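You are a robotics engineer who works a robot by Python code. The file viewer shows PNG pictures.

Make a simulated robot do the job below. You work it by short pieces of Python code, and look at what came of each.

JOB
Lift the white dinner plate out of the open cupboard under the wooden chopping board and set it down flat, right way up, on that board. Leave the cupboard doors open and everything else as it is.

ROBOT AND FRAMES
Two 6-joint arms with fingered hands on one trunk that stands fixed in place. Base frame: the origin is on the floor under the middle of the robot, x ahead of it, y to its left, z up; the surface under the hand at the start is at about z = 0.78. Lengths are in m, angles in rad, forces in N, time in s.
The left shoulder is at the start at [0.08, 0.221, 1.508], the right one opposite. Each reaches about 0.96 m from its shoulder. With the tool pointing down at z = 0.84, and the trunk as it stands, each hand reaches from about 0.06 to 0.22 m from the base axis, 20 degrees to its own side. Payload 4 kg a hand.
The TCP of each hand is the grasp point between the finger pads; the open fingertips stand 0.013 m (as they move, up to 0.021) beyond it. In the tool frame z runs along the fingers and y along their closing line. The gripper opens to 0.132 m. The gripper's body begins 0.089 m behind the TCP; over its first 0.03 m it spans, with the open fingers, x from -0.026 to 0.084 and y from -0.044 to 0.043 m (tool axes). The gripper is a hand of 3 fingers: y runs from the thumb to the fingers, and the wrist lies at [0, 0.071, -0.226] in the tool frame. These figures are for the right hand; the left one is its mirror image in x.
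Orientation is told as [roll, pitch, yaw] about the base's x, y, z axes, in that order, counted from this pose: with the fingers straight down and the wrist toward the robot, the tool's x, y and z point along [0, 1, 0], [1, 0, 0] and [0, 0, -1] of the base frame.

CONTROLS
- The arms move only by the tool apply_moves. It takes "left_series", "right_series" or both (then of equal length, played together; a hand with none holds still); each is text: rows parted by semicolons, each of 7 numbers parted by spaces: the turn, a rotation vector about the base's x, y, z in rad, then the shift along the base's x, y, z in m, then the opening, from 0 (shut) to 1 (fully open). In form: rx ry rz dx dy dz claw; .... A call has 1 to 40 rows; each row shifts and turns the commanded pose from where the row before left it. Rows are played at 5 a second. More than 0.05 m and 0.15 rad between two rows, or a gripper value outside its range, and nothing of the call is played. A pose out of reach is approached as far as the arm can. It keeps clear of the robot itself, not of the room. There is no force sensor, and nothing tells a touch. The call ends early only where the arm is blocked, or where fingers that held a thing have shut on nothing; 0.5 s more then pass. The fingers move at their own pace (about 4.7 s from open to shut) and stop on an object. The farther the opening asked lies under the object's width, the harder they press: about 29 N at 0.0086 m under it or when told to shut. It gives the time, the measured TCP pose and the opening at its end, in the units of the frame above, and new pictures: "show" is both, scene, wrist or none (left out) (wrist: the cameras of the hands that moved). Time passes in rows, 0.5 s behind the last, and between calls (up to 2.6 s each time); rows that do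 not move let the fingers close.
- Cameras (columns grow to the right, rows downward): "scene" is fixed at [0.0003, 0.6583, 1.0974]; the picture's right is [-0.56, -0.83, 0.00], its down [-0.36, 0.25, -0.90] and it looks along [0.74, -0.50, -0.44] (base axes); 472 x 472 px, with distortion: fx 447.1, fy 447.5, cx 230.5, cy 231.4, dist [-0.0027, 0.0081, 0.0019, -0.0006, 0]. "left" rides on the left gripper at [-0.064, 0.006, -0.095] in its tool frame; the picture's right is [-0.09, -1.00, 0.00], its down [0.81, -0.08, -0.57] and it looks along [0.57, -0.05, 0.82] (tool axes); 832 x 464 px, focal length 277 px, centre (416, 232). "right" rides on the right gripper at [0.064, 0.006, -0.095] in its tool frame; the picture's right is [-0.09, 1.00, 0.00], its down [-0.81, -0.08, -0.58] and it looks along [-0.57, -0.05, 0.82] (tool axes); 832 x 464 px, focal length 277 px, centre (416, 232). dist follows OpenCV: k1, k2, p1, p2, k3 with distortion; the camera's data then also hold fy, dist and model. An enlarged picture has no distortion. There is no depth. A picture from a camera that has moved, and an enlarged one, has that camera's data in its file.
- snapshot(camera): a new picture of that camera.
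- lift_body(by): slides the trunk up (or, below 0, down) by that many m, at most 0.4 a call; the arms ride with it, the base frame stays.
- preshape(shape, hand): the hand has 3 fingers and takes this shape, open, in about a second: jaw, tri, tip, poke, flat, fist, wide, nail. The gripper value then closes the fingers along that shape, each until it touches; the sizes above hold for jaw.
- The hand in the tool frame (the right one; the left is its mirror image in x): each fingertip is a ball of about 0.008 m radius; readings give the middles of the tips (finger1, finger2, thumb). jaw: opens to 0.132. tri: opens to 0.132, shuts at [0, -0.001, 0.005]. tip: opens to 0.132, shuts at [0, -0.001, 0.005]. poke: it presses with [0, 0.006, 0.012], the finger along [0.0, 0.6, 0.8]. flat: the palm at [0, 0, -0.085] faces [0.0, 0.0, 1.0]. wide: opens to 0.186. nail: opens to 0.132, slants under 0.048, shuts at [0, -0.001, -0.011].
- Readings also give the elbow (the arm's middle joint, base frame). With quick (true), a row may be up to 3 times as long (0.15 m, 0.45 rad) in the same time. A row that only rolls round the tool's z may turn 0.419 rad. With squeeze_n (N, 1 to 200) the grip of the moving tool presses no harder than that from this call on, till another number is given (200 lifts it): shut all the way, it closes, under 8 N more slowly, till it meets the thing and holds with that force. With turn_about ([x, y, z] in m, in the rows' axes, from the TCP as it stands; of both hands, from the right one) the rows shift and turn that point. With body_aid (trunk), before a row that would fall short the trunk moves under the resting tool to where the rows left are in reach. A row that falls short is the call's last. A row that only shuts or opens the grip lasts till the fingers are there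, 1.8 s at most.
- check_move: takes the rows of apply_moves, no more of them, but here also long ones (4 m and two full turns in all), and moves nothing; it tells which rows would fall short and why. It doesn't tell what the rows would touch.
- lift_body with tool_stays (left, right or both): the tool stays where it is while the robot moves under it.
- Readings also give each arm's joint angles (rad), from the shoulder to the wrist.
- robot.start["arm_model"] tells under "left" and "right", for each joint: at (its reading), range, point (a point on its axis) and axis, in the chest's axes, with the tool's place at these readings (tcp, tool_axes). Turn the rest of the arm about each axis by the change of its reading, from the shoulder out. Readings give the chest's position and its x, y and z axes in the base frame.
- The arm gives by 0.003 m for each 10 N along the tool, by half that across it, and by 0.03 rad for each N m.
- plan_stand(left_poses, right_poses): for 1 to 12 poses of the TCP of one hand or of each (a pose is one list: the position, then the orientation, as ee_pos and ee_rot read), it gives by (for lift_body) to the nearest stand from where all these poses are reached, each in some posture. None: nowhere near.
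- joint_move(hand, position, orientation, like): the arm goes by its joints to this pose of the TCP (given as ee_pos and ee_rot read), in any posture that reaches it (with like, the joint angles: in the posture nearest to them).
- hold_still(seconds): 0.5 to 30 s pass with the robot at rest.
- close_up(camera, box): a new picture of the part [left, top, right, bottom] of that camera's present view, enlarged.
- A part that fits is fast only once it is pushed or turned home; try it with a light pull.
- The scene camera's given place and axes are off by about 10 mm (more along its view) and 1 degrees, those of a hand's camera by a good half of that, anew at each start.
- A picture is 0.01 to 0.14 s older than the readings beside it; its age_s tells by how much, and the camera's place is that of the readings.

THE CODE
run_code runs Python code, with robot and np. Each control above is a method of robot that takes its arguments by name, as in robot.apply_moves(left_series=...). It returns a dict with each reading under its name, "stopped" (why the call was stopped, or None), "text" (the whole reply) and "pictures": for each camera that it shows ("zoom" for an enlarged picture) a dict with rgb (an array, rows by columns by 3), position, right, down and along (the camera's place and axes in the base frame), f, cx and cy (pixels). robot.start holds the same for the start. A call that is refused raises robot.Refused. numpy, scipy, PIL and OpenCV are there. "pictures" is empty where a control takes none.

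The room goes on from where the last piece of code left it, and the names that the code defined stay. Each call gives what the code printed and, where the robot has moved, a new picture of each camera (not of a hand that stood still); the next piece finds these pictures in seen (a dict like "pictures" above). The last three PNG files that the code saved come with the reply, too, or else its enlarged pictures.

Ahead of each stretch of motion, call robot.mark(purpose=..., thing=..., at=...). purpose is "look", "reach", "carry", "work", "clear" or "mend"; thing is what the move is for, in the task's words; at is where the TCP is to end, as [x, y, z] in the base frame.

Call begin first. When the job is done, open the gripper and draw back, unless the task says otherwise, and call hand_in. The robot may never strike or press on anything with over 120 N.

Request:
begin()

```text
The code runs in /workdir/runs/start0.
clock: 0.0
left_ee_pos: [0.7274, 0.2219, 1.0016]
left_ee_rot: [-0.001, -0.499, 0.002]
left_gripper_width: 0.1318
left_shape: jaw
left_fingertips: [[-0.0128, 0.0737, 0.005], [0.0112, 0.0743, 0.0051], [-0.0002, -0.0746, 0.0044]]
left_joint angles: [0.0, 0.637, 0.0, 1.063, 0.0, -1.895, 0.0]
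left_elbow: [0.334, 0.2183, 1.2273]
right_ee_pos: [0.6518, -0.0467, 0.9999]
right_ee_rot: [0.0, 0.003, 0.001]
right_gripper_width: 0.1319
right_shape: jaw
right_fingertips: [[0.0116, 0.075, 0.004], [-0.0123, 0.0735, 0.0042], [0.0008, -0.0755, 0.0037]]
right_joint angles: [-0.265, 1.011, 0.0, 0.335, 0.187, -2.018, 0.286]
right_elbow: [0.4055, -0.1326, 1.3413]
trunk travel left (down, up): [-0.76, 0.08]
chest position: [0.0058, 0.0006, 1.5075]
chest axes: [[1.0, 0.0, -0.0039], [0.0, 1.0, -0.0005], [0.0039, 0.0005, 1.0]]
at 0 s; pictures: scene, right, left
```

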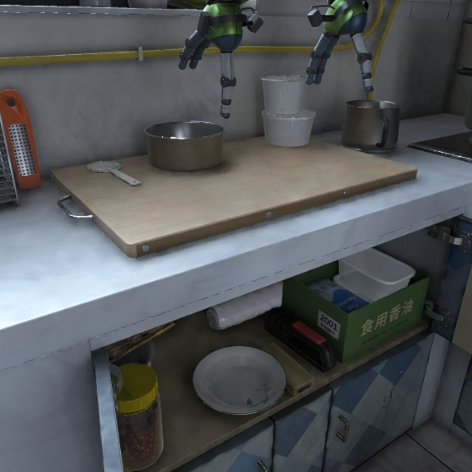

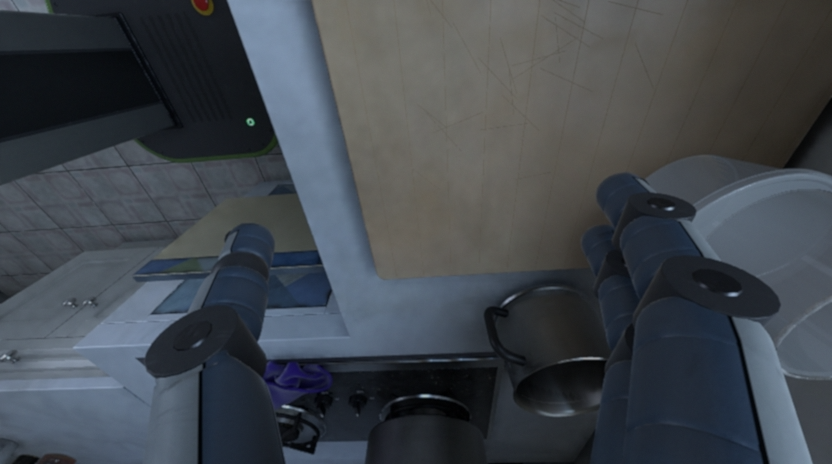

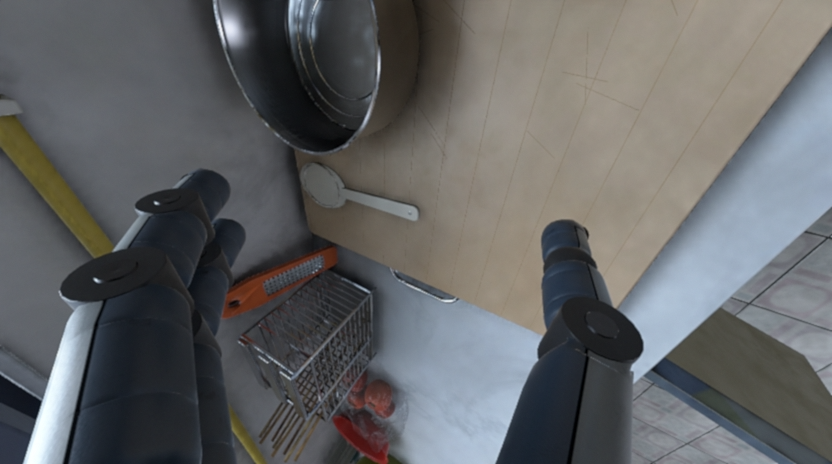

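```python
import json
s=robot.start
print(s.keys())
print(json.dumps(s['arm_model'],default=lambda x: np.array(x).tolist()))
for k,p in s['pictures'].items():
    print(k,{a:b for a,b in p.items() if a!='rgb'})
z1=robot.close_up(camera='scene',box=[170,310,330,440])
z2=robot.close_up(camera='scene',box=[70,240,330,472])
z3=robot.close_up(camera='scene',box=[240,200,472,432])
print(z1['text'])
```

```text
dict_keys(['stopped', 'text', 'clock', 'left_ee_pos', 'left_ee_rot', 'left_gripper_width', 'left_shape', 'left_fingertips', 'left_joint angles', 'left_elbow', 'right_ee_pos', 'right_ee_rot', 'right_gripper_width', 'right_shape', 'right_fingertips', 'right_joint angles', 'right_elbow', 'trunk travel left (down, up)', 'chest position', 'chest axes', 'pictures', 'arm_model'])
{"left": {"at": [0.0, 0.63705, 0.0, 1.06343, 0.0, -1.89578, 0.0], "range": [[-1.8675, 1.8675], [-1.15192, 2.16421], [0.0, 0.0], [0.03491, 2.56563], [-2.86234, 2.86234], [-2.00713, 2.00713], [-3.00197, 3.00197]], "point": [[0.0738, 0.22, 0.1042], [0.0742, 0.22, 0.0005], [0.1414, 0.2201, -0.0896], [0.3288, 0.2202, -0.2773], [0.4423, 0.2202, -0.3004], [0.6728, 0.2202, -0.2694], [0.6595, 0.2203, -0.3381]], "axis": [[-0.0039, -0.0005, 1.0], [0.0001, -1.0, -0.0005], [0.0, 0.0, 0.0], [0.0001, -1.0, -0.0005], [-0.9911, 0.0, -0.1331], [0.0001, -1.0, -0.0005], [0.1903, -0.0005, 0.9817]], "slides": [false, false, false, false, false, false, false], "tcp": [0.7205, 0.2203, -0.501], "tool_axes": [[-0.0001, 1.0, 0.0006], [0.8743, -0.0002, 0.4853], [0.4853, 0.0005, -0.8743]]}, "right": {"at": [-0.26494, 1.01072, 0.0, 0.33545, 0.1871, -2.01795, 0.28711], "range": [[-1.8675, 1.8675], [-1.15192, 2.16421], [0.0, 0.0], [0.03491, 2.56563], [-2.86234, 2.86234], [-2.00713, 2.00713], [-3.00197, 3.00197]], "point": [[0.0738,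 -0.2217, 0.1039], [0.0742, -0.2216, 0.0003], [0.1664, -0.1966, -0.0591], [0.4009, -0.133, -0.1654], [0.4959, -0.1073, -0.2264], [0.7149, -0.0479, -0.2773], [0.6703, -0.0479, -0.3312]], "axis": [[0.0039, 0.0005, -1.0], [0.2619, -0.9651, 0.0005], [0.0, 0.0, 0.0], [0.2619, -0.9651, 0.0005], [0.9417, 0.2555, -0.2189], [0.2181, -0.959, -0.181], [-0.6382, 0.0001, -0.7699]], "slides": [false, false, false, false, false, false, false], "tcp": [0.6456, -0.0478, -0.5034], "tool_axes": [[-0.0001, 1.0, 0.0003], [1.0, 0.0001, 0.006], [0.006, 0.0003, -1.0]]}}
scene {'position': array([3.0000e-04, 6.5830e-01, 1.0974e+00]), 'right': array([-0.5613, -0.8276,  0.    ]), 'down': array([-0.3649,  0.2475, -0.8975]), 'along': array([ 0.7428, -0.5038, -0.4409]), 'f': 447.1, 'cx': 230.5, 'cy': 231.4, 'fy': 447.5, 'dist': array([-0.0027,  0.0081,  0.0019, -0.0006,  0.    ]), 'model': 'radial', 'age_s': 0.115}
right {'position': array([0.6596, 0.0175, 1.0932]), 'right': array([ 0.9959, -0.0902, -0.0024]), 'down': array([-0.0724, -0.8148,  0.5752]), 'along': array([-0.0539, -0.5727, -0.818 ]), 'f': 277.1, 'cx': 416.0, 'cy': 232.0, 'age_s': 0.026}
left {'position': array([0.6872, 0.1589, 1.0864]), 'right': array([-0.8748, -0.0934, -0.4755]), 'down': array([-0.3411,  0.8157,  0.4671]), 'along': array([ 0.3442,  0.5708, -0.7454]), 'f': 277.1, 'cx': 416.0, 'cy': 232.0, 'age_s': 0.054}
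2.95 times; it has an f, cx and cy of its own
at 0 s; pictures: 002_zoom.png, 003_zoom.png, 004_zoom.png
```

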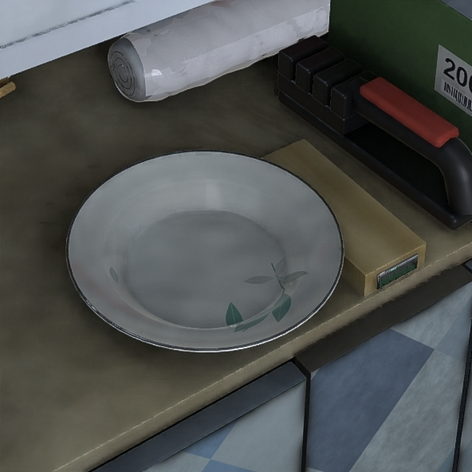

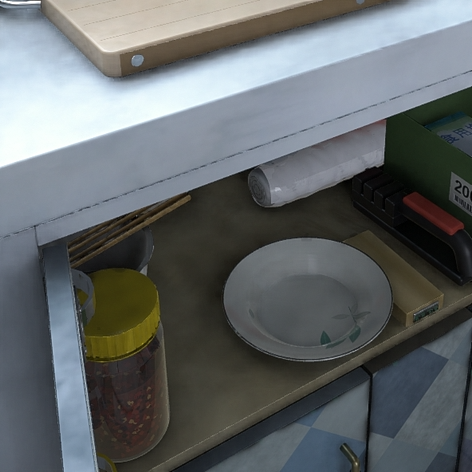

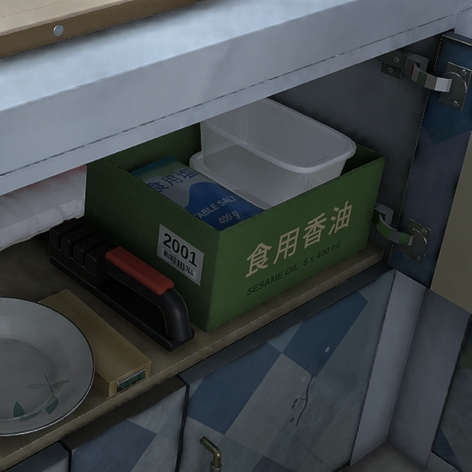

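```python
import cv2
from PIL import Image
from scipy.spatial.transform import Rotation as Rot
def ray(p,u,v):
    fy=p.get('fy',p['f'])
    if 'dist' in p and p['dist'] is not None and np.any(p['dist']):
        K=np.array([[p['f'],0,p['cx']],[0,fy,p['cy']],[0,0,1]])
        x,y=cv2.undistortPoints(np.array([[[u,v]]],float),K,np.array(p['dist']))[0,0]
    else:
        x,y=(u-p['cx'])/p['f'],(v-p['cy'])/fy
    d=x*np.array(p['right'])+y*np.array(p['down'])+np.array(p['along'])
    return np.array(p['position']),d/np.linalg.norm(d)
def hit(p,u,v,ax,val):
    o,d=ray(p,u,v); t=(val-o[ax])/d[ax]; return o+t*d
def tri(obs):
    A=np.zeros((3,3));b=np.zeros(3);rs=[]
    for p,u,v in obs:
        o,d=ray(p,u,v);M=np.eye(3)-np.outer(d,d);A+=M;b+=M@o;rs.append((o,M))
    X=np.linalg.solve(A,b)
    return X,[float(np.linalg.norm(M@(X-o))) for o,M in rs]
def proj(p,X):
    X=np.atleast_2d(X)-np.array(p['position'])
    z=X@np.array(p['along'])
    return np.stack([p['cx']+p['f']*(X@np.array(p['right']))/z,p['cy']+p.get('fy',p['f'])*(X@np.array(p['down']))/z],-1)
np.set_printoptions(precision=4,suppress=True)
P0=s['pictures']
za=robot.close_up(camera='scene',box=[40,150,160,270])['pictures']['zoom']
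zb=robot.close_up(camera='scene',box=[340,90,460,210])['pictures']['zoom']
zc=robot.close_up(camera='right',box=[300,200,560,400])['pictures']['zoom']
zd=robot.close_up(camera='left',box=[270,140,490,320])['pictures']['zoom']
print(zc['rgb'].shape,zd['rgb'].shape)
Image.fromarray(np.hstack([za['rgb'],zb['rgb']])).save('a.png')
Image.fromarray(zc['rgb']).save('c.png')
Image.fromarray(zd['rgb']).save('d.png')
```

```text
(464, 832, 3) (464, 832, 3)
at 0 s; pictures: a.png, c.png, d.png
```

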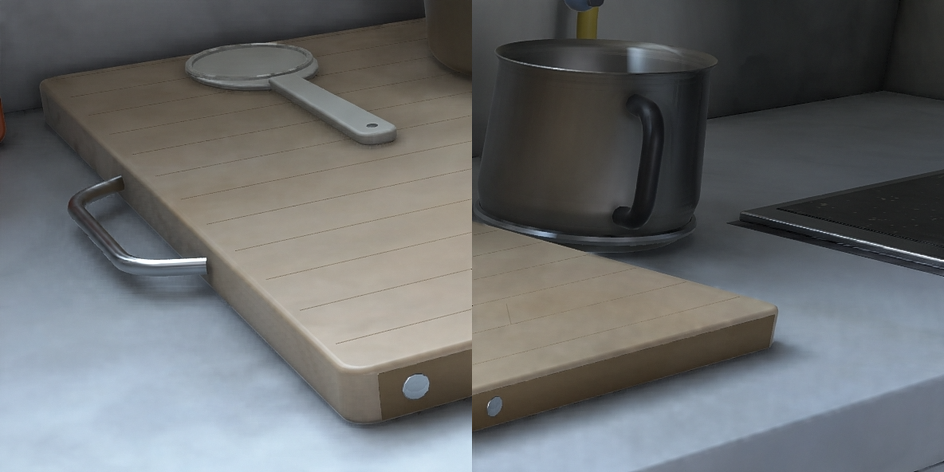

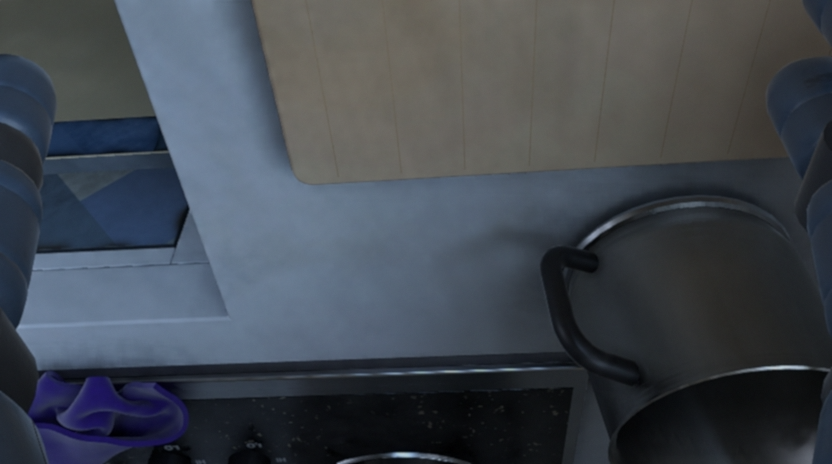

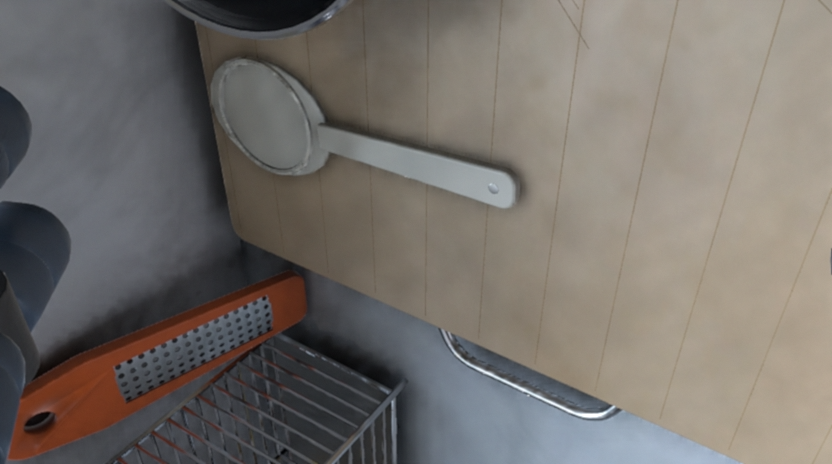

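```python
print('hole',tri([(za,372,125),(zd,493,188)]))
print('backleft',tri([(za,41,82),(zd,238,238)]))
print('frontright',tri([(zb,777-472,307),(zc,299,182)]))
sc=P0['scene']
for n,(u,v) in dict(fl=(130,245),fr=(417,168),bl=(52,171)).items(): print(n,hit(sc,u,v,2,0.78))
# counter edge
print('right cam counter edge')
for z in (0.74,0.75,0.76):
    print(z,hit(P0['right'],228,0,2,z),hit(P0['right'],349,336,2,z),hit(P0['left'],832,210,2,z),hit(P0['left'],640,378,2,z), hit(sc,0,331,2,z),hit(sc,472,184,2,z))
print('board bottom', hit(za,380,422,0,hit(za,378,368,2,0.78)[0]),hit(za,378,368,2,0.78))
Image.fromarray(cv2.resize(sc['rgb'],None,fx=2.5,fy=2.5,interpolation=cv2.INTER_CUBIC)).save('a.png')
```

```text
hole (array([0.8254, 0.3439, 0.795 ]), [0.010969017795339516, 0.010969017795339547])
backleft (array([1.0233, 0.4598, 0.7899]), [0.013713053810926383, 0.01371305381092646])
frontright (array([ 0.5806, -0.2755,  0.7765]), [0.011021295987852606, 0.011021295987852548])
fl [0.582  0.4479 0.78  ]
fr [ 0.5679 -0.2382  0.78  ]
bl [1.0101 0.4527 0.78  ]
right cam counter edge
0.74 [0.4776 0.0639 0.74  ] [ 0.4706 -0.4855  0.74  ] [0.4691 0.2436 0.74  ] [0.4745 0.5215 0.74  ] [0.5314 0.6454 0.74  ] [ 0.4953 -0.3541  0.74  ]
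0.75 [0.4827 0.0626 0.75  ] [ 0.476  -0.4713  0.75  ] [0.4754 0.2411 0.75  ] [0.4806 0.5111 0.75  ] [0.5165 0.6458 0.75  ] [ 0.4814 -0.3258  0.75  ]
0.76 [0.4879 0.0613 0.76  ] [ 0.4813 -0.457   0.76  ] [0.4817 0.2387 0.76  ] [0.4867 0.5006 0.76  ] [0.5017 0.6462 0.76  ] [ 0.4676 -0.2974  0.76  ]
board bottom [0.5813 0.4398 0.7564] [0.5813 0.4383 0.78  ]
at 0 s; pictures: a.png
```

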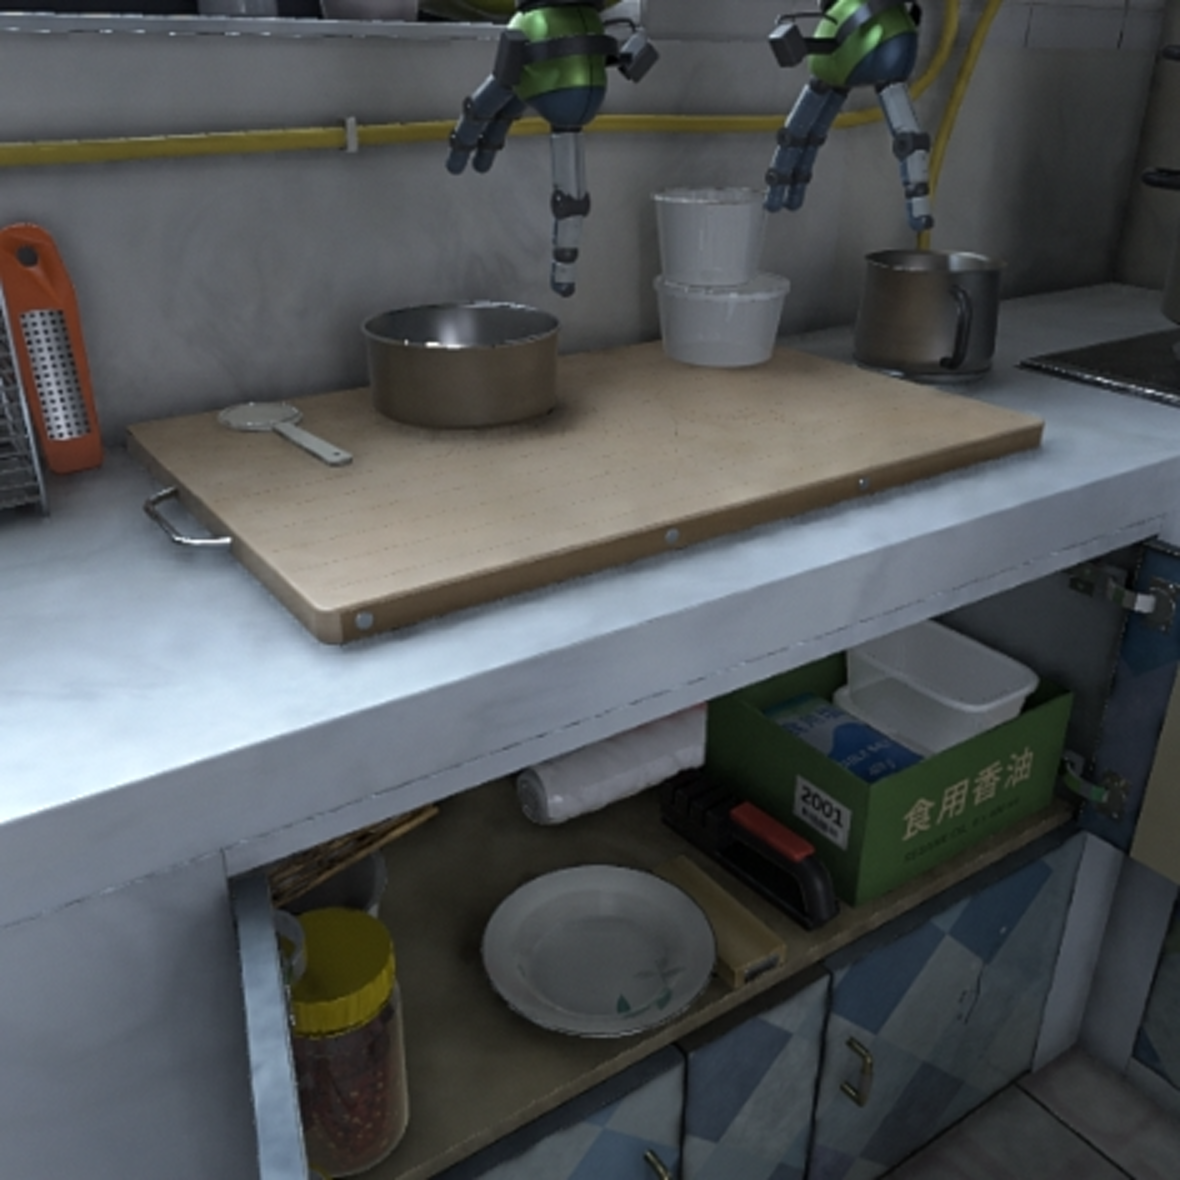

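```python
R0=np.array([[0,1,0],[1,0,0],[0,0,-1]],float).T
def Rof(rpy): return Rot.from_euler('xyz',rpy).as_matrix()@R0
def rpyof(R): return Rot.from_matrix(R@R0.T).as_euler('xyz')
tips={}
for h in ('left','right'):
    R=Rof(s[h+'_ee_rot']); tips[h]=np.array(s[h+'_ee_pos'])+np.array(s[h+'_fingertips'])@R.T
    print(tips[h],proj(sc,tips[h]))
zl=robot.close_up(camera='scene',box=[165,40,250,125])['pictures']['zoom']
zr=robot.close_up(camera='scene',box=[295,30,380,115])['pictures']['zoom']
ims=[]
for z,h in((zl,'left'),(zr,'right')):
    im=z['rgb'].copy()
    pp=proj(z,tips[h]);print(pp)
    for u,v in pp: cv2.circle(im,(int(u),int(v)),3,(255,0,0),-1)
    ims.append(im)
print({a:b for a,b in zl.items() if a!='rgb'})
Image.fromarray(np.hstack(ims)).save('a.png')
```

```text
[[0.7945 0.2092 1.0325]
 [0.7951 0.2332 1.0327]
 [0.664  0.2216 0.962 ]] [[191.2588  49.8699]
 [179.8814  50.3045]
 [224.0788  98.9011]]
[[ 0.7268 -0.035   0.9957]
 [ 0.7253 -0.0589  0.9955]
 [ 0.5763 -0.046   0.9964]] [[309.9943  65.8756]
 [318.8191  65.3446]
 [370.7934  72.4214]]
[[145.97    57.3528]
 [ 83.0166  59.7556]
 [327.5699 328.4107]]
[[ 82.6321 202.1243]
 [131.4143 199.1916]
 [418.7202 238.276 ]]
{'position': array([0.0003, 0.6583, 1.0974]), 'right': array([-0.5613, -0.8276,  0.    ]), 'down': array([-0.3649,  0.2475, -0.8975]), 'along': array([ 0.7428, -0.5038, -0.4409]), 'f': 2473.9, 'cx': 363.1, 'cy': 1060.9, 'age_s': 0.115}
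at 0 s; pictures: a.png
```

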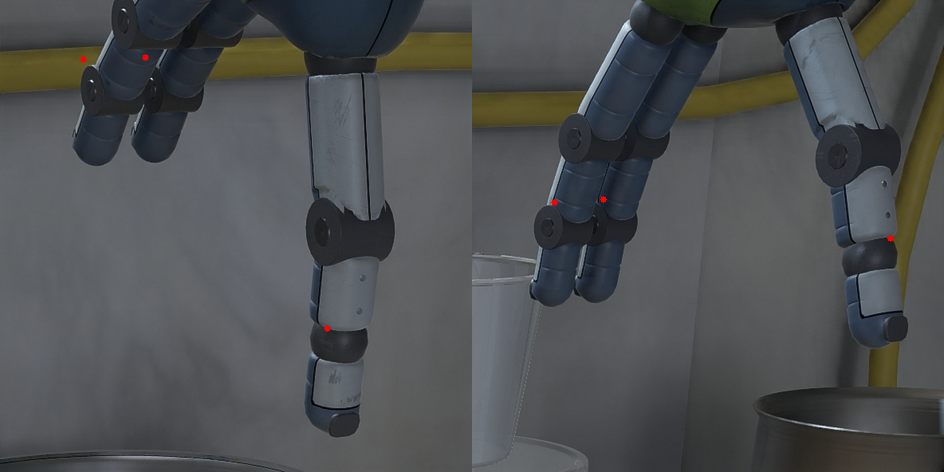

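```python
ze=robot.close_up(camera='scene',box=[60,310,220,470])['pictures']['zoom']
zf=robot.close_up(camera='scene',box=[240,342,370,472])['pictures']['zoom']
zg=robot.close_up(camera='scene',box=[342,170,472,300])['pictures']['zoom']
zh=robot.close_up(camera='scene',box=[322,300,472,450])['pictures']['zoom']
zp=robot.close_up(camera='scene',box=[185,325,295,435])['pictures']['zoom']
zi=robot.close_up(camera='right',box=[110,170,380,350])['pictures']['zoom']
Image.fromarray(np.vstack([np.hstack([ze['rgb'],zf['rgb']]),np.hstack([zg['rgb'],zh['rgb']])])).save('a.png')
def gam(im,g=0.7): return (255*(im/255.)**g).astype(np.uint8)
Image.fromarray(cv2.resize(gam(zp['rgb']),None,fx=2,fy=2,interpolation=cv2.INTER_CUBIC)).save('b.png')
Image.fromarray(gam(zi['rgb'])).save('c.png')
```

```text
at 0 s; pictures: a.png, b.png, c.png
```

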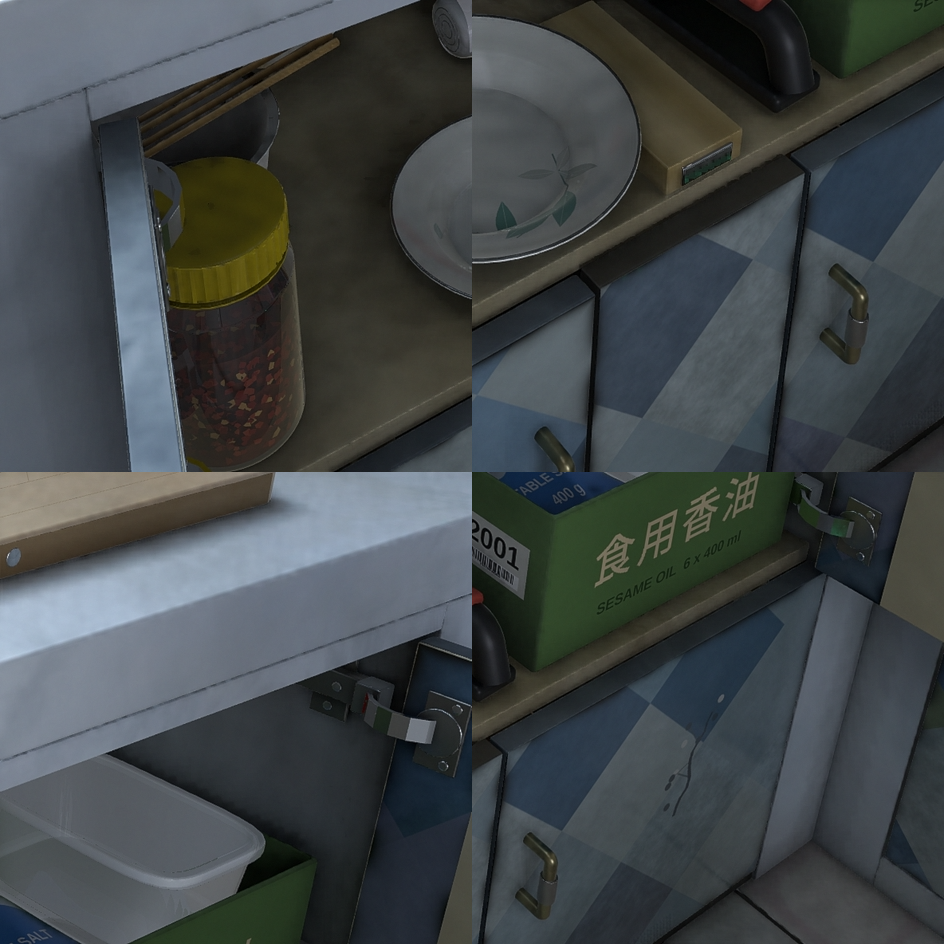

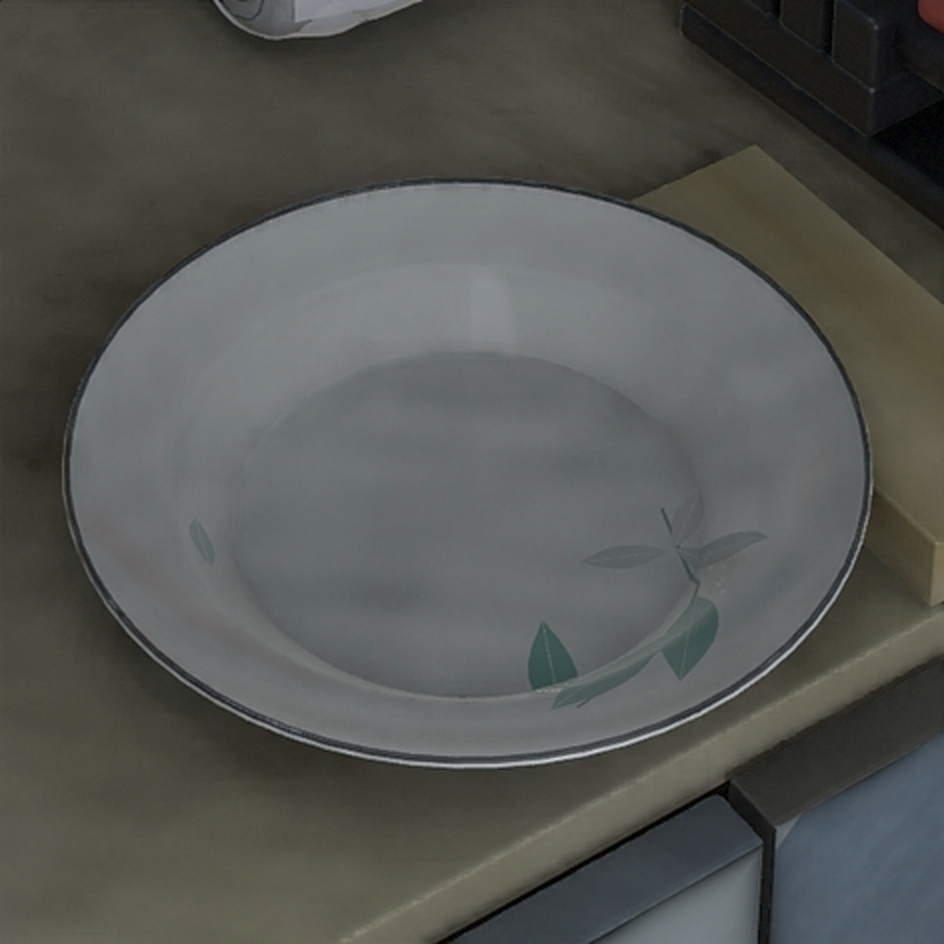

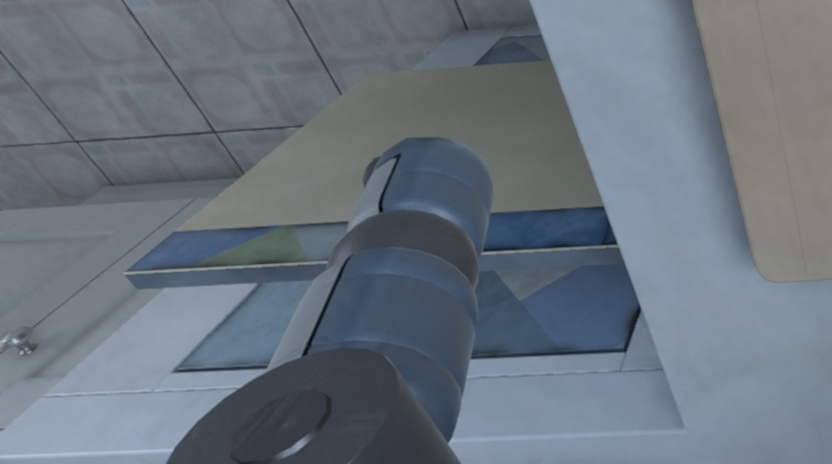

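```python
from scipy.optimize import least_squares
def corr(p,c):
    # c: rotvec, shift in the camera's own axes
    q=dict(p);A=np.stack([p['right'],p['down'],p['along']],1)
    U,_,Vt=np.linalg.svd(A);A=U@Vt
    B=A@Rot.from_rotvec(c[:3]).as_matrix()
    q['right'],q['down'],q['along']=B.T;q['position']=np.array(p['position'])+A@c[3:6];return q
def ang(p,u,v,X):
    o,d=ray(p,u,v);e=(X-o)/np.linalg.norm(X-o);return np.cross(d,e)
def lres(p,a,b,dirv):
    n=np.cross(ray(p,*a)[1],ray(p,*b)[1]);return n@dirv
tipobs=[(zl,153,143,tips['left'][0]),(zl,95,145,tips['left'][1]),(zl,331,413,tips['left'][2]),(zr,79,288,tips['right'][0]),(zr,124,284,tips['right'][1]),(zr,402,325,tips['right'][2])]
def res(x):
    cs,cl,cr=x[:6],x[6:12],x[12:18];zb_,zc_,xe,yaw=x[18:22];H=x[22:25];BL=np.r_[x[25:27],zb_];FR=np.r_[x[27:29],zb_]
    r=[cs[:3]/0.017,cs[3:]/np.array([.01,.01,.015]),cl[:3]/.01,cl[3:]/.006,cr[:3]/.01,cr[3:]/.006,[(zb_-0.78)/0.004]]
    for p,u,v,X in tipobs: r.append(ang(corr(p,cs),u,v,X)/0.002)
    r+= [ang(corr(za,cs),372,125,H)/.001,ang(corr(zd,cl),493,188,H)/.002,ang(corr(za,cs),41,82,BL)/.003,ang(corr(zd,cl),238,238,BL)/.005,ang(corr(zb,cs),305,307,FR)/.002,ang(corr(zc,cr),299,182,FR)/.005]
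    ey=np.array([-np.sin(yaw),np.cos(yaw),0]);ex=np.array([np.cos(yaw),np.sin(yaw),0]);ez=np.array([0,0,1.])
    for p,c,u,v in [(P0['right'],cr,228,0),(zc,cr,229,317),(P0['left'],cl,832,210),(P0['left'],cl,640,378),(sc,cs,0,329),(zg,cs,471,46),(zg,cs,0,191)]:
        r.append([(hit(corr(p,c),u,v,2,zc_)@ex-xe)/0.002])
    S=lambda p:corr(p,cs)
    def L(p1,a,p2,b,dv): return [np.cross(ray(S(p1),*a)[1],ray(S(p2),*b)[1])@dv/0.001]
    r.append(L(ze,(0,117),zg,(440,137),ey))
    r.append(L(ze,(342,469),zh,(339,85),ey))
    r.append(L(zh,(355,106),zh,(284,404),ez))
    r.append(L(zf,(336,175),zf,(299,470),ez))
    r.append([(zb_-zc_-0.027)/0.004])
    return np.concatenate([np.ravel(a) for a in r])
x0=np.r_[np.zeros(18),0.78,0.755,0.48,0,0.82,0.34,0.79,1.02,0.46,0.58,-0.27]
o=least_squares(res,x0);x=o.x;print(o.cost,x[:6],x[6:12],x[12:18],x[18:],sep='\n');print(o.fun.round(1))
cs,cl,cr=x[:6],x[6:12],x[12:18];S=lambda p:corr(p,cs);xe=x[20]
print('floor pts',hit(S(zh),284,404,2,0),hit(S(zh),342,368,2,0),hit(S(zh),195,470,2,0))
for n,p,u,v in [('seamL',ze,0,117),('seamR',zg,440,137),('openTL',ze,92,121),('openTR',zg,438,161),('lowdoor top',zh,355,106),('lowdoor top',zf,336,175),('lowdoor top',zf,125,292),('floor',zh,284,404)]:
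    print(n,hit(S(p),u,v,0,xe))
```

```text
18.84280239231419
[ 0.0244  0.0016 -0.0045 -0.0015  0.0006 -0.0164]
[ 0.0022 -0.0009 -0.0026 -0.0016 -0.009   0.0026]
[-0.0022  0.0063 -0.002   0.0051  0.0023  0.0003]
[ 0.7968  0.7729  0.4997 -0.0078  0.8304  0.3357  0.809   1.0329  0.4565
  0.5863 -0.2747]
[ 1.4  0.1 -0.3 -0.1  0.1 -1.1  0.2 -0.1 -0.3 -0.3 -1.5  0.4 -0.2  0.6
 -0.2  0.8  0.4  0.   4.2 -0.   0.  -0.7  0.   0.  -0.1 -0.7 -1.  -0.3
 -0.2 -0.3  0.8 -0.  -0.1  0.3 -0.1 -0.1  0.1  0.   0.  -0.   0.  -0.
 -0.   0.4  1.1  0.5 -0.4  0.1 -0.4  0.9  0.6 -0.2 -0.1 -0.2  0.2  0.
 -0.  -0.9  0.7 -0.1 -0.1  0.3  1.3 -1.5 -0.4 -0.7 -0.8]
floor pts [ 0.488  -0.3412  0.    ] [ 0.483  -0.4268  0.    ] [ 0.4876 -0.2094  0.    ]
seamL [0.4997 0.589  0.7177]
seamR [ 0.4997 -0.355   0.71  ]
openTL [0.4997 0.5502 0.6975]
openTR [ 0.4997 -0.3599  0.6917]
lowdoor top [ 0.4997 -0.363   0.3361]
lowdoor top [0.4997 0.035  0.3472]
lowdoor top [0.4997 0.2064 0.3515]
floor [ 0.4997 -0.3648 -0.0259]
at 0 s; pictures: none, as the robot has not moved
```

```python
def res2(x):
    r=res(x);r[18]=(x[19]-0.78)/0.02;return r
o=least_squares(res2,x);x=o.x;print(o.cost,x[:6],x[6:12],x[12:18],x[18:],sep='\n');print(o.fun.round(1))
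print('sd',np.sqrt(np.diag(np.linalg.inv(o.jac.T@o.jac)))[18:22])
cs,cl,cr=x[:6],x[6:12],x[12:18];S=lambda p:corr(p,cs);xe=x[20];ZB=x[18]
print('floor pts',hit(S(zh),284,404,2,0),hit(S(zh),342,368,2,0),hit(S(zh),195,470,2,0))
for n,p,u,v in [('seamL',ze,0,117),('seamR',zg,440,137),('openTL',ze,92,121),('openTR',zg,438,161),('lowdoor top',zh,355,106),('lowdoor top',zf,336,175),('lowdoor top',zf,125,292),('floor',zh,284,404)]:
    print(n,hit(S(p),u,v,0,xe))
# shelf front edge
d=hit(S(zp),762/2,838/2,0,xe);print('door top front',d,'back',hit(S(zp),720/2,795/2,2,d[2]))
for xs in (xe+0.018,xe+0.022,xe+0.03): print('shelf edge',hit(S(zp),345/2,938/2,0,xs),hit(S(zp),940/2,612/2,0,xs))
rim=np.array([(63,470),(83,385),(150,292),(250,222),(350,188),(450,178),(550,183),(640,205),(750,262),(830,345),(872,470),(850,570),(780,665),(680,728),(560,763),(450,767),(330,751),(200,694),(110,612)])/2
def circ(P):
    A=np.c_[2*P[:,:2],np.ones(len(P))];b=(P[:,:2]**2).sum(1);c=np.linalg.lstsq(A,b,rcond=None)[0];r=np.sqrt(c[2]+c[0]**2+c[1]**2)
    return c[:2],r,np.std(np.linalg.norm(P[:,:2]-c[:2],axis=1))
flo=np.array([(232,520),(262,430),(330,380),(400,357),(470,351),(550,362),(640,405),(700,490),(695,575),(250,600)])/2
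sh=np.array([(165,480),(200,380),(300,300),(400,268),(490,262),(600,285),(700,340),(765,450)])/2
for z in (0.385,0.395,0.405,0.415):
    print('rim',z,circ(np.array([hit(S(zp),u,v,2,z) for u,v in rim])))
for z in (0.36,0.37,0.38,0.39):
    print('floor',z,circ(np.array([hit(S(zp),u,v,2,z) for u,v in flo])),'shoulder',circ(np.array([hit(S(zp),u,v,2,z) for u,v in sh])))
print('board corners',[hit(S(sc),u,v,2,ZB) for u,v in [(128,246),(417,168),(52,171)]])
print('pot base',circ(np.array([hit(S(sc),u/2.5,v/2.5,2,ZB) for u,v in [(375,405),(400,420),(460,428),(520,420),(555,402)]])))
print('tubs',circ(np.array([hit(S(sc),u/2.5,v/2.5,2,ZB) for u,v in [(663,352),(690,363),(730,367),(760,362),(773,354)]])))
print('right door',hit(corr(zi,cr),125,273,2,0.69),hit(corr(zi,cr),615,246,2,0.69))
print('left door',hit(S(ze),140,120,2,0.695),hit(S(ze),185,470,2,0.695),hit(corr(P0['left'],cl),655,372,2,0.695),hit(corr(P0['left'],cl),800,460,2,0.695))
```

```text
4.955896684093855
[ 0.0276  0.0042 -0.0036 -0.0037  0.0005 -0.0091]
[-0.0016  0.0024 -0.003   0.0023 -0.004   0.0004]
[ 0.0015 -0.0004 -0.0027 -0.0018  0.0001 -0.0004]
[ 0.8063  0.7796  0.4943 -0.0082  0.8215  0.3371  0.8141  1.0166  0.4543
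  0.5794 -0.2593]
[ 1.6  0.2 -0.2 -0.4  0.  -0.6 -0.2  0.2 -0.3  0.4 -0.7  0.1  0.2 -0.
 -0.3 -0.3  0.  -0.1 -0.   0.1  0.2 -0.2  0.1  0.2  0.5 -0.5 -0.6 -0.2
  0.1  0.   0.5  0.2  0.2 -0.   0.1  0.2 -0.7 -0.  -0.1  0.1 -0.1  0.1
  0.   0.1  0.2  0.   0.  -0.1 -0.  -0.1 -0.1  0.   0.   0.  -0.   0.2
 -0.1 -0.5  0.4 -0.4  0.1  0.3  1.2 -1.1 -0.2 -0.6 -0.1]
sd [0.0029 0.0027 0.0037 0.0059]
floor pts [ 0.4948 -0.3469  0.    ] [ 0.4896 -0.4327  0.    ] [ 0.4946 -0.2149  0.    ]
seamL [0.4943 0.5869 0.7256]
seamR [ 0.4943 -0.3384  0.7182]
openTL [0.4943 0.549  0.706 ]
openTR [ 0.4943 -0.3432  0.7003]
lowdoor top [ 0.4943 -0.3452  0.3531]
lowdoor top [0.4943 0.0453 0.3647]
lowdoor top [0.4943 0.2131 0.3692]
floor [ 0.4943 -0.3459  0.001 ]
door top front [0.4943 0.2148 0.3695] back [0.5099 0.215  0.3695]
shelf edge [0.5123 0.3216 0.388 ] [0.5123 0.1442 0.3863]
shelf edge [0.5163 0.319  0.3825] [0.5163 0.1401 0.3808]
shelf edge [0.5243 0.3136 0.3715] [0.5243 0.1321 0.3697]
rim 0.385 (array([0.6267, 0.2066]), np.float64(0.107085609117621), np.float64(0.0013322288563970444))
rim 0.395 (array([0.6179, 0.213 ]), np.float64(0.105589984291205), np.float64(0.001313622112050037))
rim 0.405 (array([0.609 , 0.2194]), np.float64(0.10409435946478993), np.float64(0.0012950153677030178))
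rim 0.415 (array([0.6002, 0.2258]), np.float64(0.10259873463837393), np.float64(0.0012764086233560017))
floor 0.36 (array([0.6275, 0.2061]), np.float64(0.06328015706098072), np.float64(0.0005502223030143645)) shoulder (array([0.6425, 0.1945]), np.float64(0.08124663936809172), np.float64(0.0006857660797474337))
floor 0.37 (array([0.6189, 0.2123]), np.float64(0.062426165139242026), np.float64(0.0005427968252065158)) shoulder (array([0.6337, 0.2008]), np.float64(0.0801501823282973), np.float64(0.0006765113825484131))
floor 0.38 (array([0.6104, 0.2185]), np.float64(0.06157217321751), np.float64(0.0005353713473986761)) shoulder (array([0.625 , 0.2072]), np.float64(0.07905372528850786), np.float64(0.0006672566853493974))
floor 0.39 (array([0.6019, 0.2247]), np.float64(0.06071818129577229), np.float64(0.0005279458695908397)) shoulder (array([0.6163, 0.2136]), np.float64(0.07795726824871611), np.float64(0.0006580019881503988))
board corners [array([0.568 , 0.4569, 0.8063]), array([ 0.5797, -0.2575,  0.8063]), array([1.0166, 0.4511, 0.8063])]
pot base (array([0.9276, 0.1588]), np.float64(0.08603699030922314), np.float64(0.0017595594692332698))
tubs (array([ 0.9469, -0.1791]), np.float64(0.061595146485045084), np.float64(0.002196016505063609))
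right door [ 0.052  -0.3226  0.69  ] [ 0.4421 -0.3275  0.69  ]
left door [0.4964 0.527  0.695 ] [0.3121 0.5791 0.695 ] [0.4392 0.5353 0.695 ] [0.2478 0.577  0.695 ]
at 0 s; pictures: none, as the robot has not moved
```

```python
AM=s['arm_model'];CA=np.array(s['chest axes']).T;CP=np.array(s['chest position'])
def fk(h,q,dz=0):
    m=AM[h];T=np.eye(4);pts=[]
    for i in range(7):
        p=np.array(m['point'][i]);a=np.array(m['axis'][i]);pts.append((T@np.r_[p,1])[:3])
        if np.linalg.norm(a)==0: continue
        R=Rot.from_rotvec(a/np.linalg.norm(a)*(q[i]-m['at'][i])).as_matrix();M=np.eye(4);M[:3,:3]=R;M[:3,3]=p-R@p;T=T@M
    c=CP+[0,0,dz]
    return c+CA@(T@np.r_[m['tcp'],1])[:3],CA@T[:3,:3]@np.array(m['tool_axes']).T,c+np.array(pts)@CA.T
IDX=[0,1,3,4,5,6]
def ik(h,p,R,q0,dz=0):
    def f(v):
        q=np.zeros(7);q[IDX]=v;a,B,_=fk(h,q,dz);return np.r_[a-p,0.3*Rot.from_matrix(B@R.T).as_rotvec(),1e-3*(v-np.array(q0)[IDX])]
    o=least_squares(f,np.array(q0)[IDX]);q=np.zeros(7);q[IDX]=o.x;return q,np.linalg.norm(o.fun[:6])
def sim(h,way,q,n=4):
    for (p0,r0,d0),(p1,r1,d1) in zip(way[:-1],way[1:]):
        for k,t in enumerate(np.linspace(0,1,3*n+1)[1:]):
            p=np.array(p0)*(1-t)+np.array(p1)*t;r=np.array(r0)*(1-t)+np.array(r1)*t;d=d0*(1-t)+d1*t
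            q,e=ik(h,p,Rof(r),q,d);pts=fk(h,q,d)[2]
            if k%3==2: print(p.round(2),r.round(2),round(d,2),'q',q[IDX].round(2),'e%.3f'%e,'elb',pts[3].round(2),'wr',pts[5].round(2))
        print()
    return q
PI=-1.31
way=[(s['left_ee_pos'],s['left_ee_rot'],0),([0.41,0.22,0.95],[0,PI,0],0),([0.41,0.22,0.44],[0,PI,0],-0.52),([0.525,0.22,0.40],[0,PI,0],-0.52),([0.42,0.2,0.44],[0,PI,-0.15],-0.52),([0.29,0.12,0.47],[0,PI,-0.7],-0.52),([0.29,0.12,0.87],[0,PI,-0.7],-0.12),([0.62,0.15,0.86],[0,PI,0],-0.12)]
sim('left',way,s['left_joint angles'])
way=[(s['right_ee_pos'],s['right_ee_rot'],0),([0.62,-0.22,1.45],[0,-1.3,0],0)]
sim('right',way,s['right_joint angles'])
way=[(s['right_ee_pos'],s['right_ee_rot'],0),([0.36,-0.2,1.0],[0,-0.4,0],0)]
sim('right',way,s['right_joint angles'])
rc=corr(P0['right'],cr)
for z in (0.15,0.25,0.3): print(z,hit(rc,275,145,2,z),hit(rc,165,160,2,z),hit(rc,175,122,2,z),hit(rc,125,15,2,z))
```

```text
[0.65 0.22 0.99] [-0.  -0.7  0. ] 0.0 q [ 0.    0.27  1.56  0.   -1.83 -0.  ] e0.000 elb [0.22 0.22 1.16] wr [0.56 0.22 1.21]
[0.57 0.22 0.98] [-0.  -0.9  0. ] 0.0 q [ 0.   -0.07  1.86  0.   -1.59 -0.  ] e0.000 elb [0.09 0.22 1.13] wr [0.44 0.22 1.17]
[0.49 0.22 0.96] [-0.   -1.11  0.  ] 0.0 q [-0.   -0.38  2.01 -0.   -1.22  0.  ] e0.000 elb [-0.02  0.22  1.15] wr [0.32 0.22 1.13]
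[0.41 0.22 0.95] [ 0.   -1.31  0.  ] 0.0 q [-0.   -0.65  2.01 -0.   -0.75  0.01] e0.000 elb [-0.12  0.22  1.19] wr [0.21 0.22 1.08]

[0.41 0.22 0.82] [ 0.   -1.31  0.  ] -0.13 q [-0.   -0.65  2.01 -0.   -0.75  0.01] e0.000 elb [-0.12  0.22  1.06] wr [0.21 0.22 0.95]
[0.41 0.22 0.7 ] [ 0.   -1.31  0.  ] -0.26 q [-0.   -0.65  2.02 -0.   -0.76  0.01] e0.000 elb [-0.12  0.22  0.93] wr [0.21 0.22 0.82]
[0.41 0.22 0.57] [ 0.   -1.31  0.  ] -0.39 q [-0.   -0.65  2.03 -0.   -0.77  0.01] e0.000 elb [-0.12  0.22  0.8 ] wr [0.21 0.22 0.69]
[0.41 0.22 0.44] [ 0.   -1.31  0.  ] -0.52 q [-0.   -0.66  2.04 -0.   -0.77  0.01] e0.000 elb [-0.12  0.22  0.67] wr [0.21 0.22 0.57]

[0.44 0.22 0.43] [ 0.   -1.31  0.  ] -0.52 q [-0.   -0.57  1.97 -0.   -0.79  0.  ] e0.000 elb [-0.09  0.22  0.65] wr [0.24 0.22 0.56]
[0.47 0.22 0.42] [ 0.   -1.31  0.  ] -0.52 q [-0.   -0.49  1.9  -0.   -0.8   0.  ] e0.000 elb [-0.06  0.22  0.64] wr [0.27 0.22 0.55]
[0.5  0.22 0.41] [ 0.   -1.31  0.  ] -0.52 q [-0.   -0.41  1.82 -0.   -0.8   0.  ] e0.000 elb [-0.04  0.22  0.63] wr [0.3  0.22 0.54]
[0.52 0.22 0.4 ] [ 0.   -1.31  0.  ] -0.52 q [-0.   -0.33  1.73 -0.   -0.79  0.  ] e0.000 elb [-0.01  0.22  0.62] wr [0.33 0.22 0.53]

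[0.5  0.22 0.41] [ 0.   -1.31 -0.04] -0.52 q [ 0.01 -0.4   1.82  0.04 -0.8  -0.06] e0.000 elb [-0.03  0.22  0.63] wr [0.3  0.22 0.54]
[0.47 0.21 0.42] [ 0.   -1.31 -0.08] -0.52 q [ 0.02 -0.48  1.89  0.08 -0.81 -0.13] e0.000 elb [-0.06  0.22  0.64] wr [0.27 0.23 0.55]
[0.45 0.2  0.43] [ 0.   -1.31 -0.11] -0.52 q [ 0.04 -0.55  1.96  0.12 -0.81 -0.21] e0.000 elb [-0.08  0.21  0.65] wr [0.25 0.23 0.56]
[0.42 0.2  0.44] [ 0.   -1.31 -0.15] -0.52 q [ 0.06 -0.62  2.03  0.17 -0.81 -0.29] e0.000 elb [-0.11  0.21  0.66] wr [0.22 0.23 0.57]

[0.39 0.18 0.45] [ 0.   -1.31 -0.29] -0.52 q [ 0.14 -0.7   2.08  0.32 -0.84 -0.58] e0.000 elb [-0.13  0.19  0.68] wr [0.2  0.24 0.57]
[0.36 0.16 0.45] [ 0.   -1.31 -0.42] -0.52 q [ 0.23 -0.76  2.12  0.46 -0.91 -0.86] e0.000 elb [-0.14  0.17  0.69] wr [0.17 0.24 0.58]
[0.32 0.14 0.46] [ 0.   -1.31 -0.56] -0.52 q [ 0.34 -0.81  2.16  0.56 -1.01 -1.12] e0.000 elb [-0.15  0.14  0.7 ] wr [0.15 0.25 0.59]
[0.29 0.12 0.47] [ 0.   -1.31 -0.7 ] -0.52 q [ 0.46 -0.86  2.19  0.62 -1.14 -1.37] e0.000 elb [-0.15  0.11  0.71] wr [0.14 0.25 0.6 ]

[0.29 0.12 0.57] [ 0.   -1.31 -0.7 ] -0.42 q [ 0.46 -0.86  2.19  0.62 -1.14 -1.37] e0.000 elb [-0.15  0.11  0.81] wr [0.14 0.25 0.7 ]
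[0.29 0.12 0.67] [ 0.   -1.31 -0.7 ] -0.32 q [ 0.46 -0.86  2.19  0.62 -1.14 -1.37] e0.000 elb [-0.15  0.11  0.91] wr [0.14 0.25 0.8 ]
[0.29 0.12 0.77] [ 0.   -1.31 -0.7 ] -0.22 q [ 0.46 -0.86  2.19  0.62 -1.14 -1.37] e0.000 elb [-0.15  0.11  1.01] wr [0.14 0.25 0.9 ]
[0.29 0.12 0.87] [ 0.   -1.31 -0.7 ] -0.12 q [ 0.46 -0.86  2.19  0.62 -1.14 -1.37] e0.000 elb [-0.15  0.11  1.11] wr [0.14 0.25 1.  ]

[0.37 0.13 0.87] [ 0.   -1.31 -0.52] -0.12 q [ 0.06 -0.7   2.14  0.4  -0.95 -0.74] e0.000 elb [-0.13  0.21  1.08] wr [0.2  0.23 0.99]
[0.45 0.14 0.86] [ 0.   -1.31 -0.35] -0.12 q [-0.09 -0.52  2.05  0.18 -0.94 -0.32] e0.000 elb [-0.07  0.23  1.04] wr [0.27 0.2  0.99]
[0.54 0.14 0.86] [ 0.   -1.31 -0.18] -0.12 q [-0.16 -0.31  1.9   0.01 -0.98 -0.01] e0.000 elb [0.   0.23 1.02] wr [0.34 0.18 0.99]
[0.62 0.15 0.86] [ 0.   -1.31  0.  ] -0.12 q [-0.2  -0.09  1.7  -0.14 -1.01  0.24] e0.000 elb [0.08 0.22 1.01] wr [0.42 0.15 0.99]

[ 0.64 -0.09  1.11] [ 0.   -0.32  0.  ] 0.0 q [-0.23  0.63  1.41  0.12 -2.4   0.31] e0.000 elb [ 0.33 -0.16  1.23] wr [ 0.64 -0.09  1.35]
[ 0.64 -0.13  1.22] [ 0.   -0.65  0.  ] 0.0 q [-0.18  0.57  1.87  0.01 -2.49  0.19] e0.000 elb [ 0.31 -0.18  1.21] wr [ 0.56 -0.13  1.45]
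[ 0.63 -0.18  1.34] [ 0.   -0.97  0.  ] 0.0 q [-0.11  0.6   2.17 -0.05 -2.49  0.07] e0.000 elb [ 0.32 -0.19  1.22] wr [ 0.48 -0.18  1.52]
[ 0.62 -0.22  1.45] [ 0.  -1.3  0. ] 0.0 q [-0.    0.69  2.35 -0.   -2.43  0.  ] e0.000 elb [ 0.35 -0.22  1.24] wr [ 0.42 -0.22  1.58]

[ 0.58 -0.09  1.  ] [ 0.  -0.1  0. ] 0.0 q [-0.24  0.53  1.24  0.19 -2.34  0.34] e0.000 elb [ 0.29 -0.17  1.2 ] wr [ 0.63 -0.09  1.23]
[ 0.51 -0.12  1.  ] [ 0.  -0.2  0. ] 0.0 q [-0.21  0.24  1.68  0.15 -2.41  0.3 ] e0.000 elb [ 0.2  -0.19  1.15] wr [ 0.53 -0.12  1.24]
[ 0.43 -0.16  1.  ] [ 0.  -0.3  0. ] 0.0 q [-0.17 -0.02  2.01  0.09 -2.38  0.22] e0.000 elb [ 0.11 -0.22  1.13] wr [ 0.43 -0.16  1.24]
[ 0.36 -0.2   1.  ] [ 0.  -0.4  0. ] 0.0 q [-0.08 -0.29  2.26  0.03 -2.27  0.1 ] e0.000 elb [ 0.01 -0.23  1.14] wr [ 0.34 -0.2   1.24]

0.15 [ 0.1475 -0.2381  0.15  ] [-0.2606 -0.2557  0.15  ] [-0.1499 -0.1367  0.15  ] [-0.1229  0.1375  0.15  ]
0.25 [ 0.2016 -0.2109  0.25  ] [-0.1632 -0.2267  0.25  ] [-0.0643 -0.1203  0.25  ] [-0.0401  0.1248  0.25  ]
0.3 [ 0.2286 -0.1974  0.3   ] [-0.1146 -0.2122  0.3   ] [-0.0215 -0.1121  0.3   ] [0.0012 0.1184 0.3   ]
at 0 s; pictures: none, as the robot has not moved
```

```python
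from scipy.interpolate import CubicSpline, PchipInterpolator
def path(way,step=0.04,rstep=0.12,n=None,ease=True):
    # way: list of (pos,rpy,claw); smooth path through them
    W=np.array([np.r_[p,r,c] for p,r,c in way],float)
    d=np.maximum(np.maximum(np.linalg.norm(np.diff(W[:,:3],axis=0),axis=1)/step,np.linalg.norm(np.diff(W[:,3:6],axis=0),axis=1)/rstep),1e-3)
    t=np.r_[0,np.cumsum(d)];f=PchipInterpolator(t,W)
    if n is None: n=int(np.ceil(t[-1]))+(2 if ease else 0)
    w=np.ones(n)
    if ease and n>=5: w[[0,-1]]=0.35;w[[1,-2]]=0.7
    return f(np.r_[0,np.cumsum(w)]/w.sum()*t[-1])
def rows(W):
    out=[]
    for a,b in zip(W[:-1],W[1:]):
        rv=Rot.from_matrix(Rof(b[3:6])@Rof(a[3:6]).T).as_rotvec()
        out.append(' '.join('%.5f'%v for v in np.r_[rv,b[:3]-a[:3],np.clip(b[6],0,1)]))
    return '; '.join(out)
WL=path([(s['left_ee_pos'],s['left_ee_rot'],1),([0.52,0.221,0.95],[0,-1.0,0],0.55),([0.41,0.221,0.86],[0,PI,0],0.26)],n=18)
WR=path([(s['right_ee_pos'],s['right_ee_rot'],1),([0.56,-0.11,0.99],[0,-0.5,0],1),([0.39,-0.19,1.0],[0,-1.0,0],1)],n=18)
q=s['right_joint angles']
for w in WR[::2]:
    q,e=ik('right',w[:3],Rof(w[3:6]),q);print(w.round(2),q.round(2))
print(robot.check_move(left_series=rows(WL),right_series=rows(WR))['text'])
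```

```text
[ 0.65 -0.05  1.    0.    0.    0.    1.  ] [-0.26  1.07  0.    0.21  0.18 -1.95  0.27]
[ 0.64 -0.06  1.    0.   -0.07  0.    1.  ] [-0.26  0.81  0.    0.72  0.18 -2.14  0.31]
[ 0.62 -0.07  0.99  0.   -0.21  0.    1.  ] [-0.26  0.59  0.    1.13  0.15 -2.19  0.32]
[ 0.6  -0.09  0.99  0.   -0.34  0.    1.  ] [-0.26  0.41  0.    1.41  0.11 -2.17  0.3 ]
[ 0.57 -0.11  0.99  0.   -0.47  0.    1.  ] [-0.25  0.24  0.    1.64  0.07 -2.11  0.28]
[ 0.54 -0.12  0.99  0.   -0.59  0.    1.  ] [-0.25  0.08  0.    1.84  0.03 -2.02  0.26]
[ 0.5  -0.14  0.99  0.   -0.71  0.    1.  ] [-0.24 -0.1   0.    2.01 -0.   -1.9   0.24]
[ 0.46 -0.16  0.99  0.   -0.83  0.    1.  ] [-0.23 -0.29  0.    2.15 -0.03 -1.73  0.22]
[ 0.41 -0.18  1.    0.   -0.94  0.    1.  ] [-0.21 -0.49  0.    2.26 -0.05 -1.52  0.21]
[ 0.39 -0.19  1.    0.   -1.    0.    1.  ] [-0.19 -0.61  0.    2.3  -0.06 -1.39  0.19]
right hand would fall short: row 1, 2, 3, 4, 5, 6, 7, 8, 9, 10, 11, 12, 13, 14, 15, 16, 17, 18 (row 1: joint 5 at its end (1 is at the shoulder); short by 0.004 m and 0.017 rad; another posture of the arm reaches the last pose; with body_aid the robot looks for a place from which the rows are in reach)
left fingertips at the last pose, as now bent (base frame): [[0.433, 0.208, 0.931], [0.433, 0.232, 0.931], [0.394, 0.22, 0.787]]
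right fingertips at the last pose, as now bent (base frame): [[0.432, -0.18, 1.061], [0.432, -0.204, 1.061], [0.351, -0.191, 0.936]]
at 0 s; pictures: scene
```

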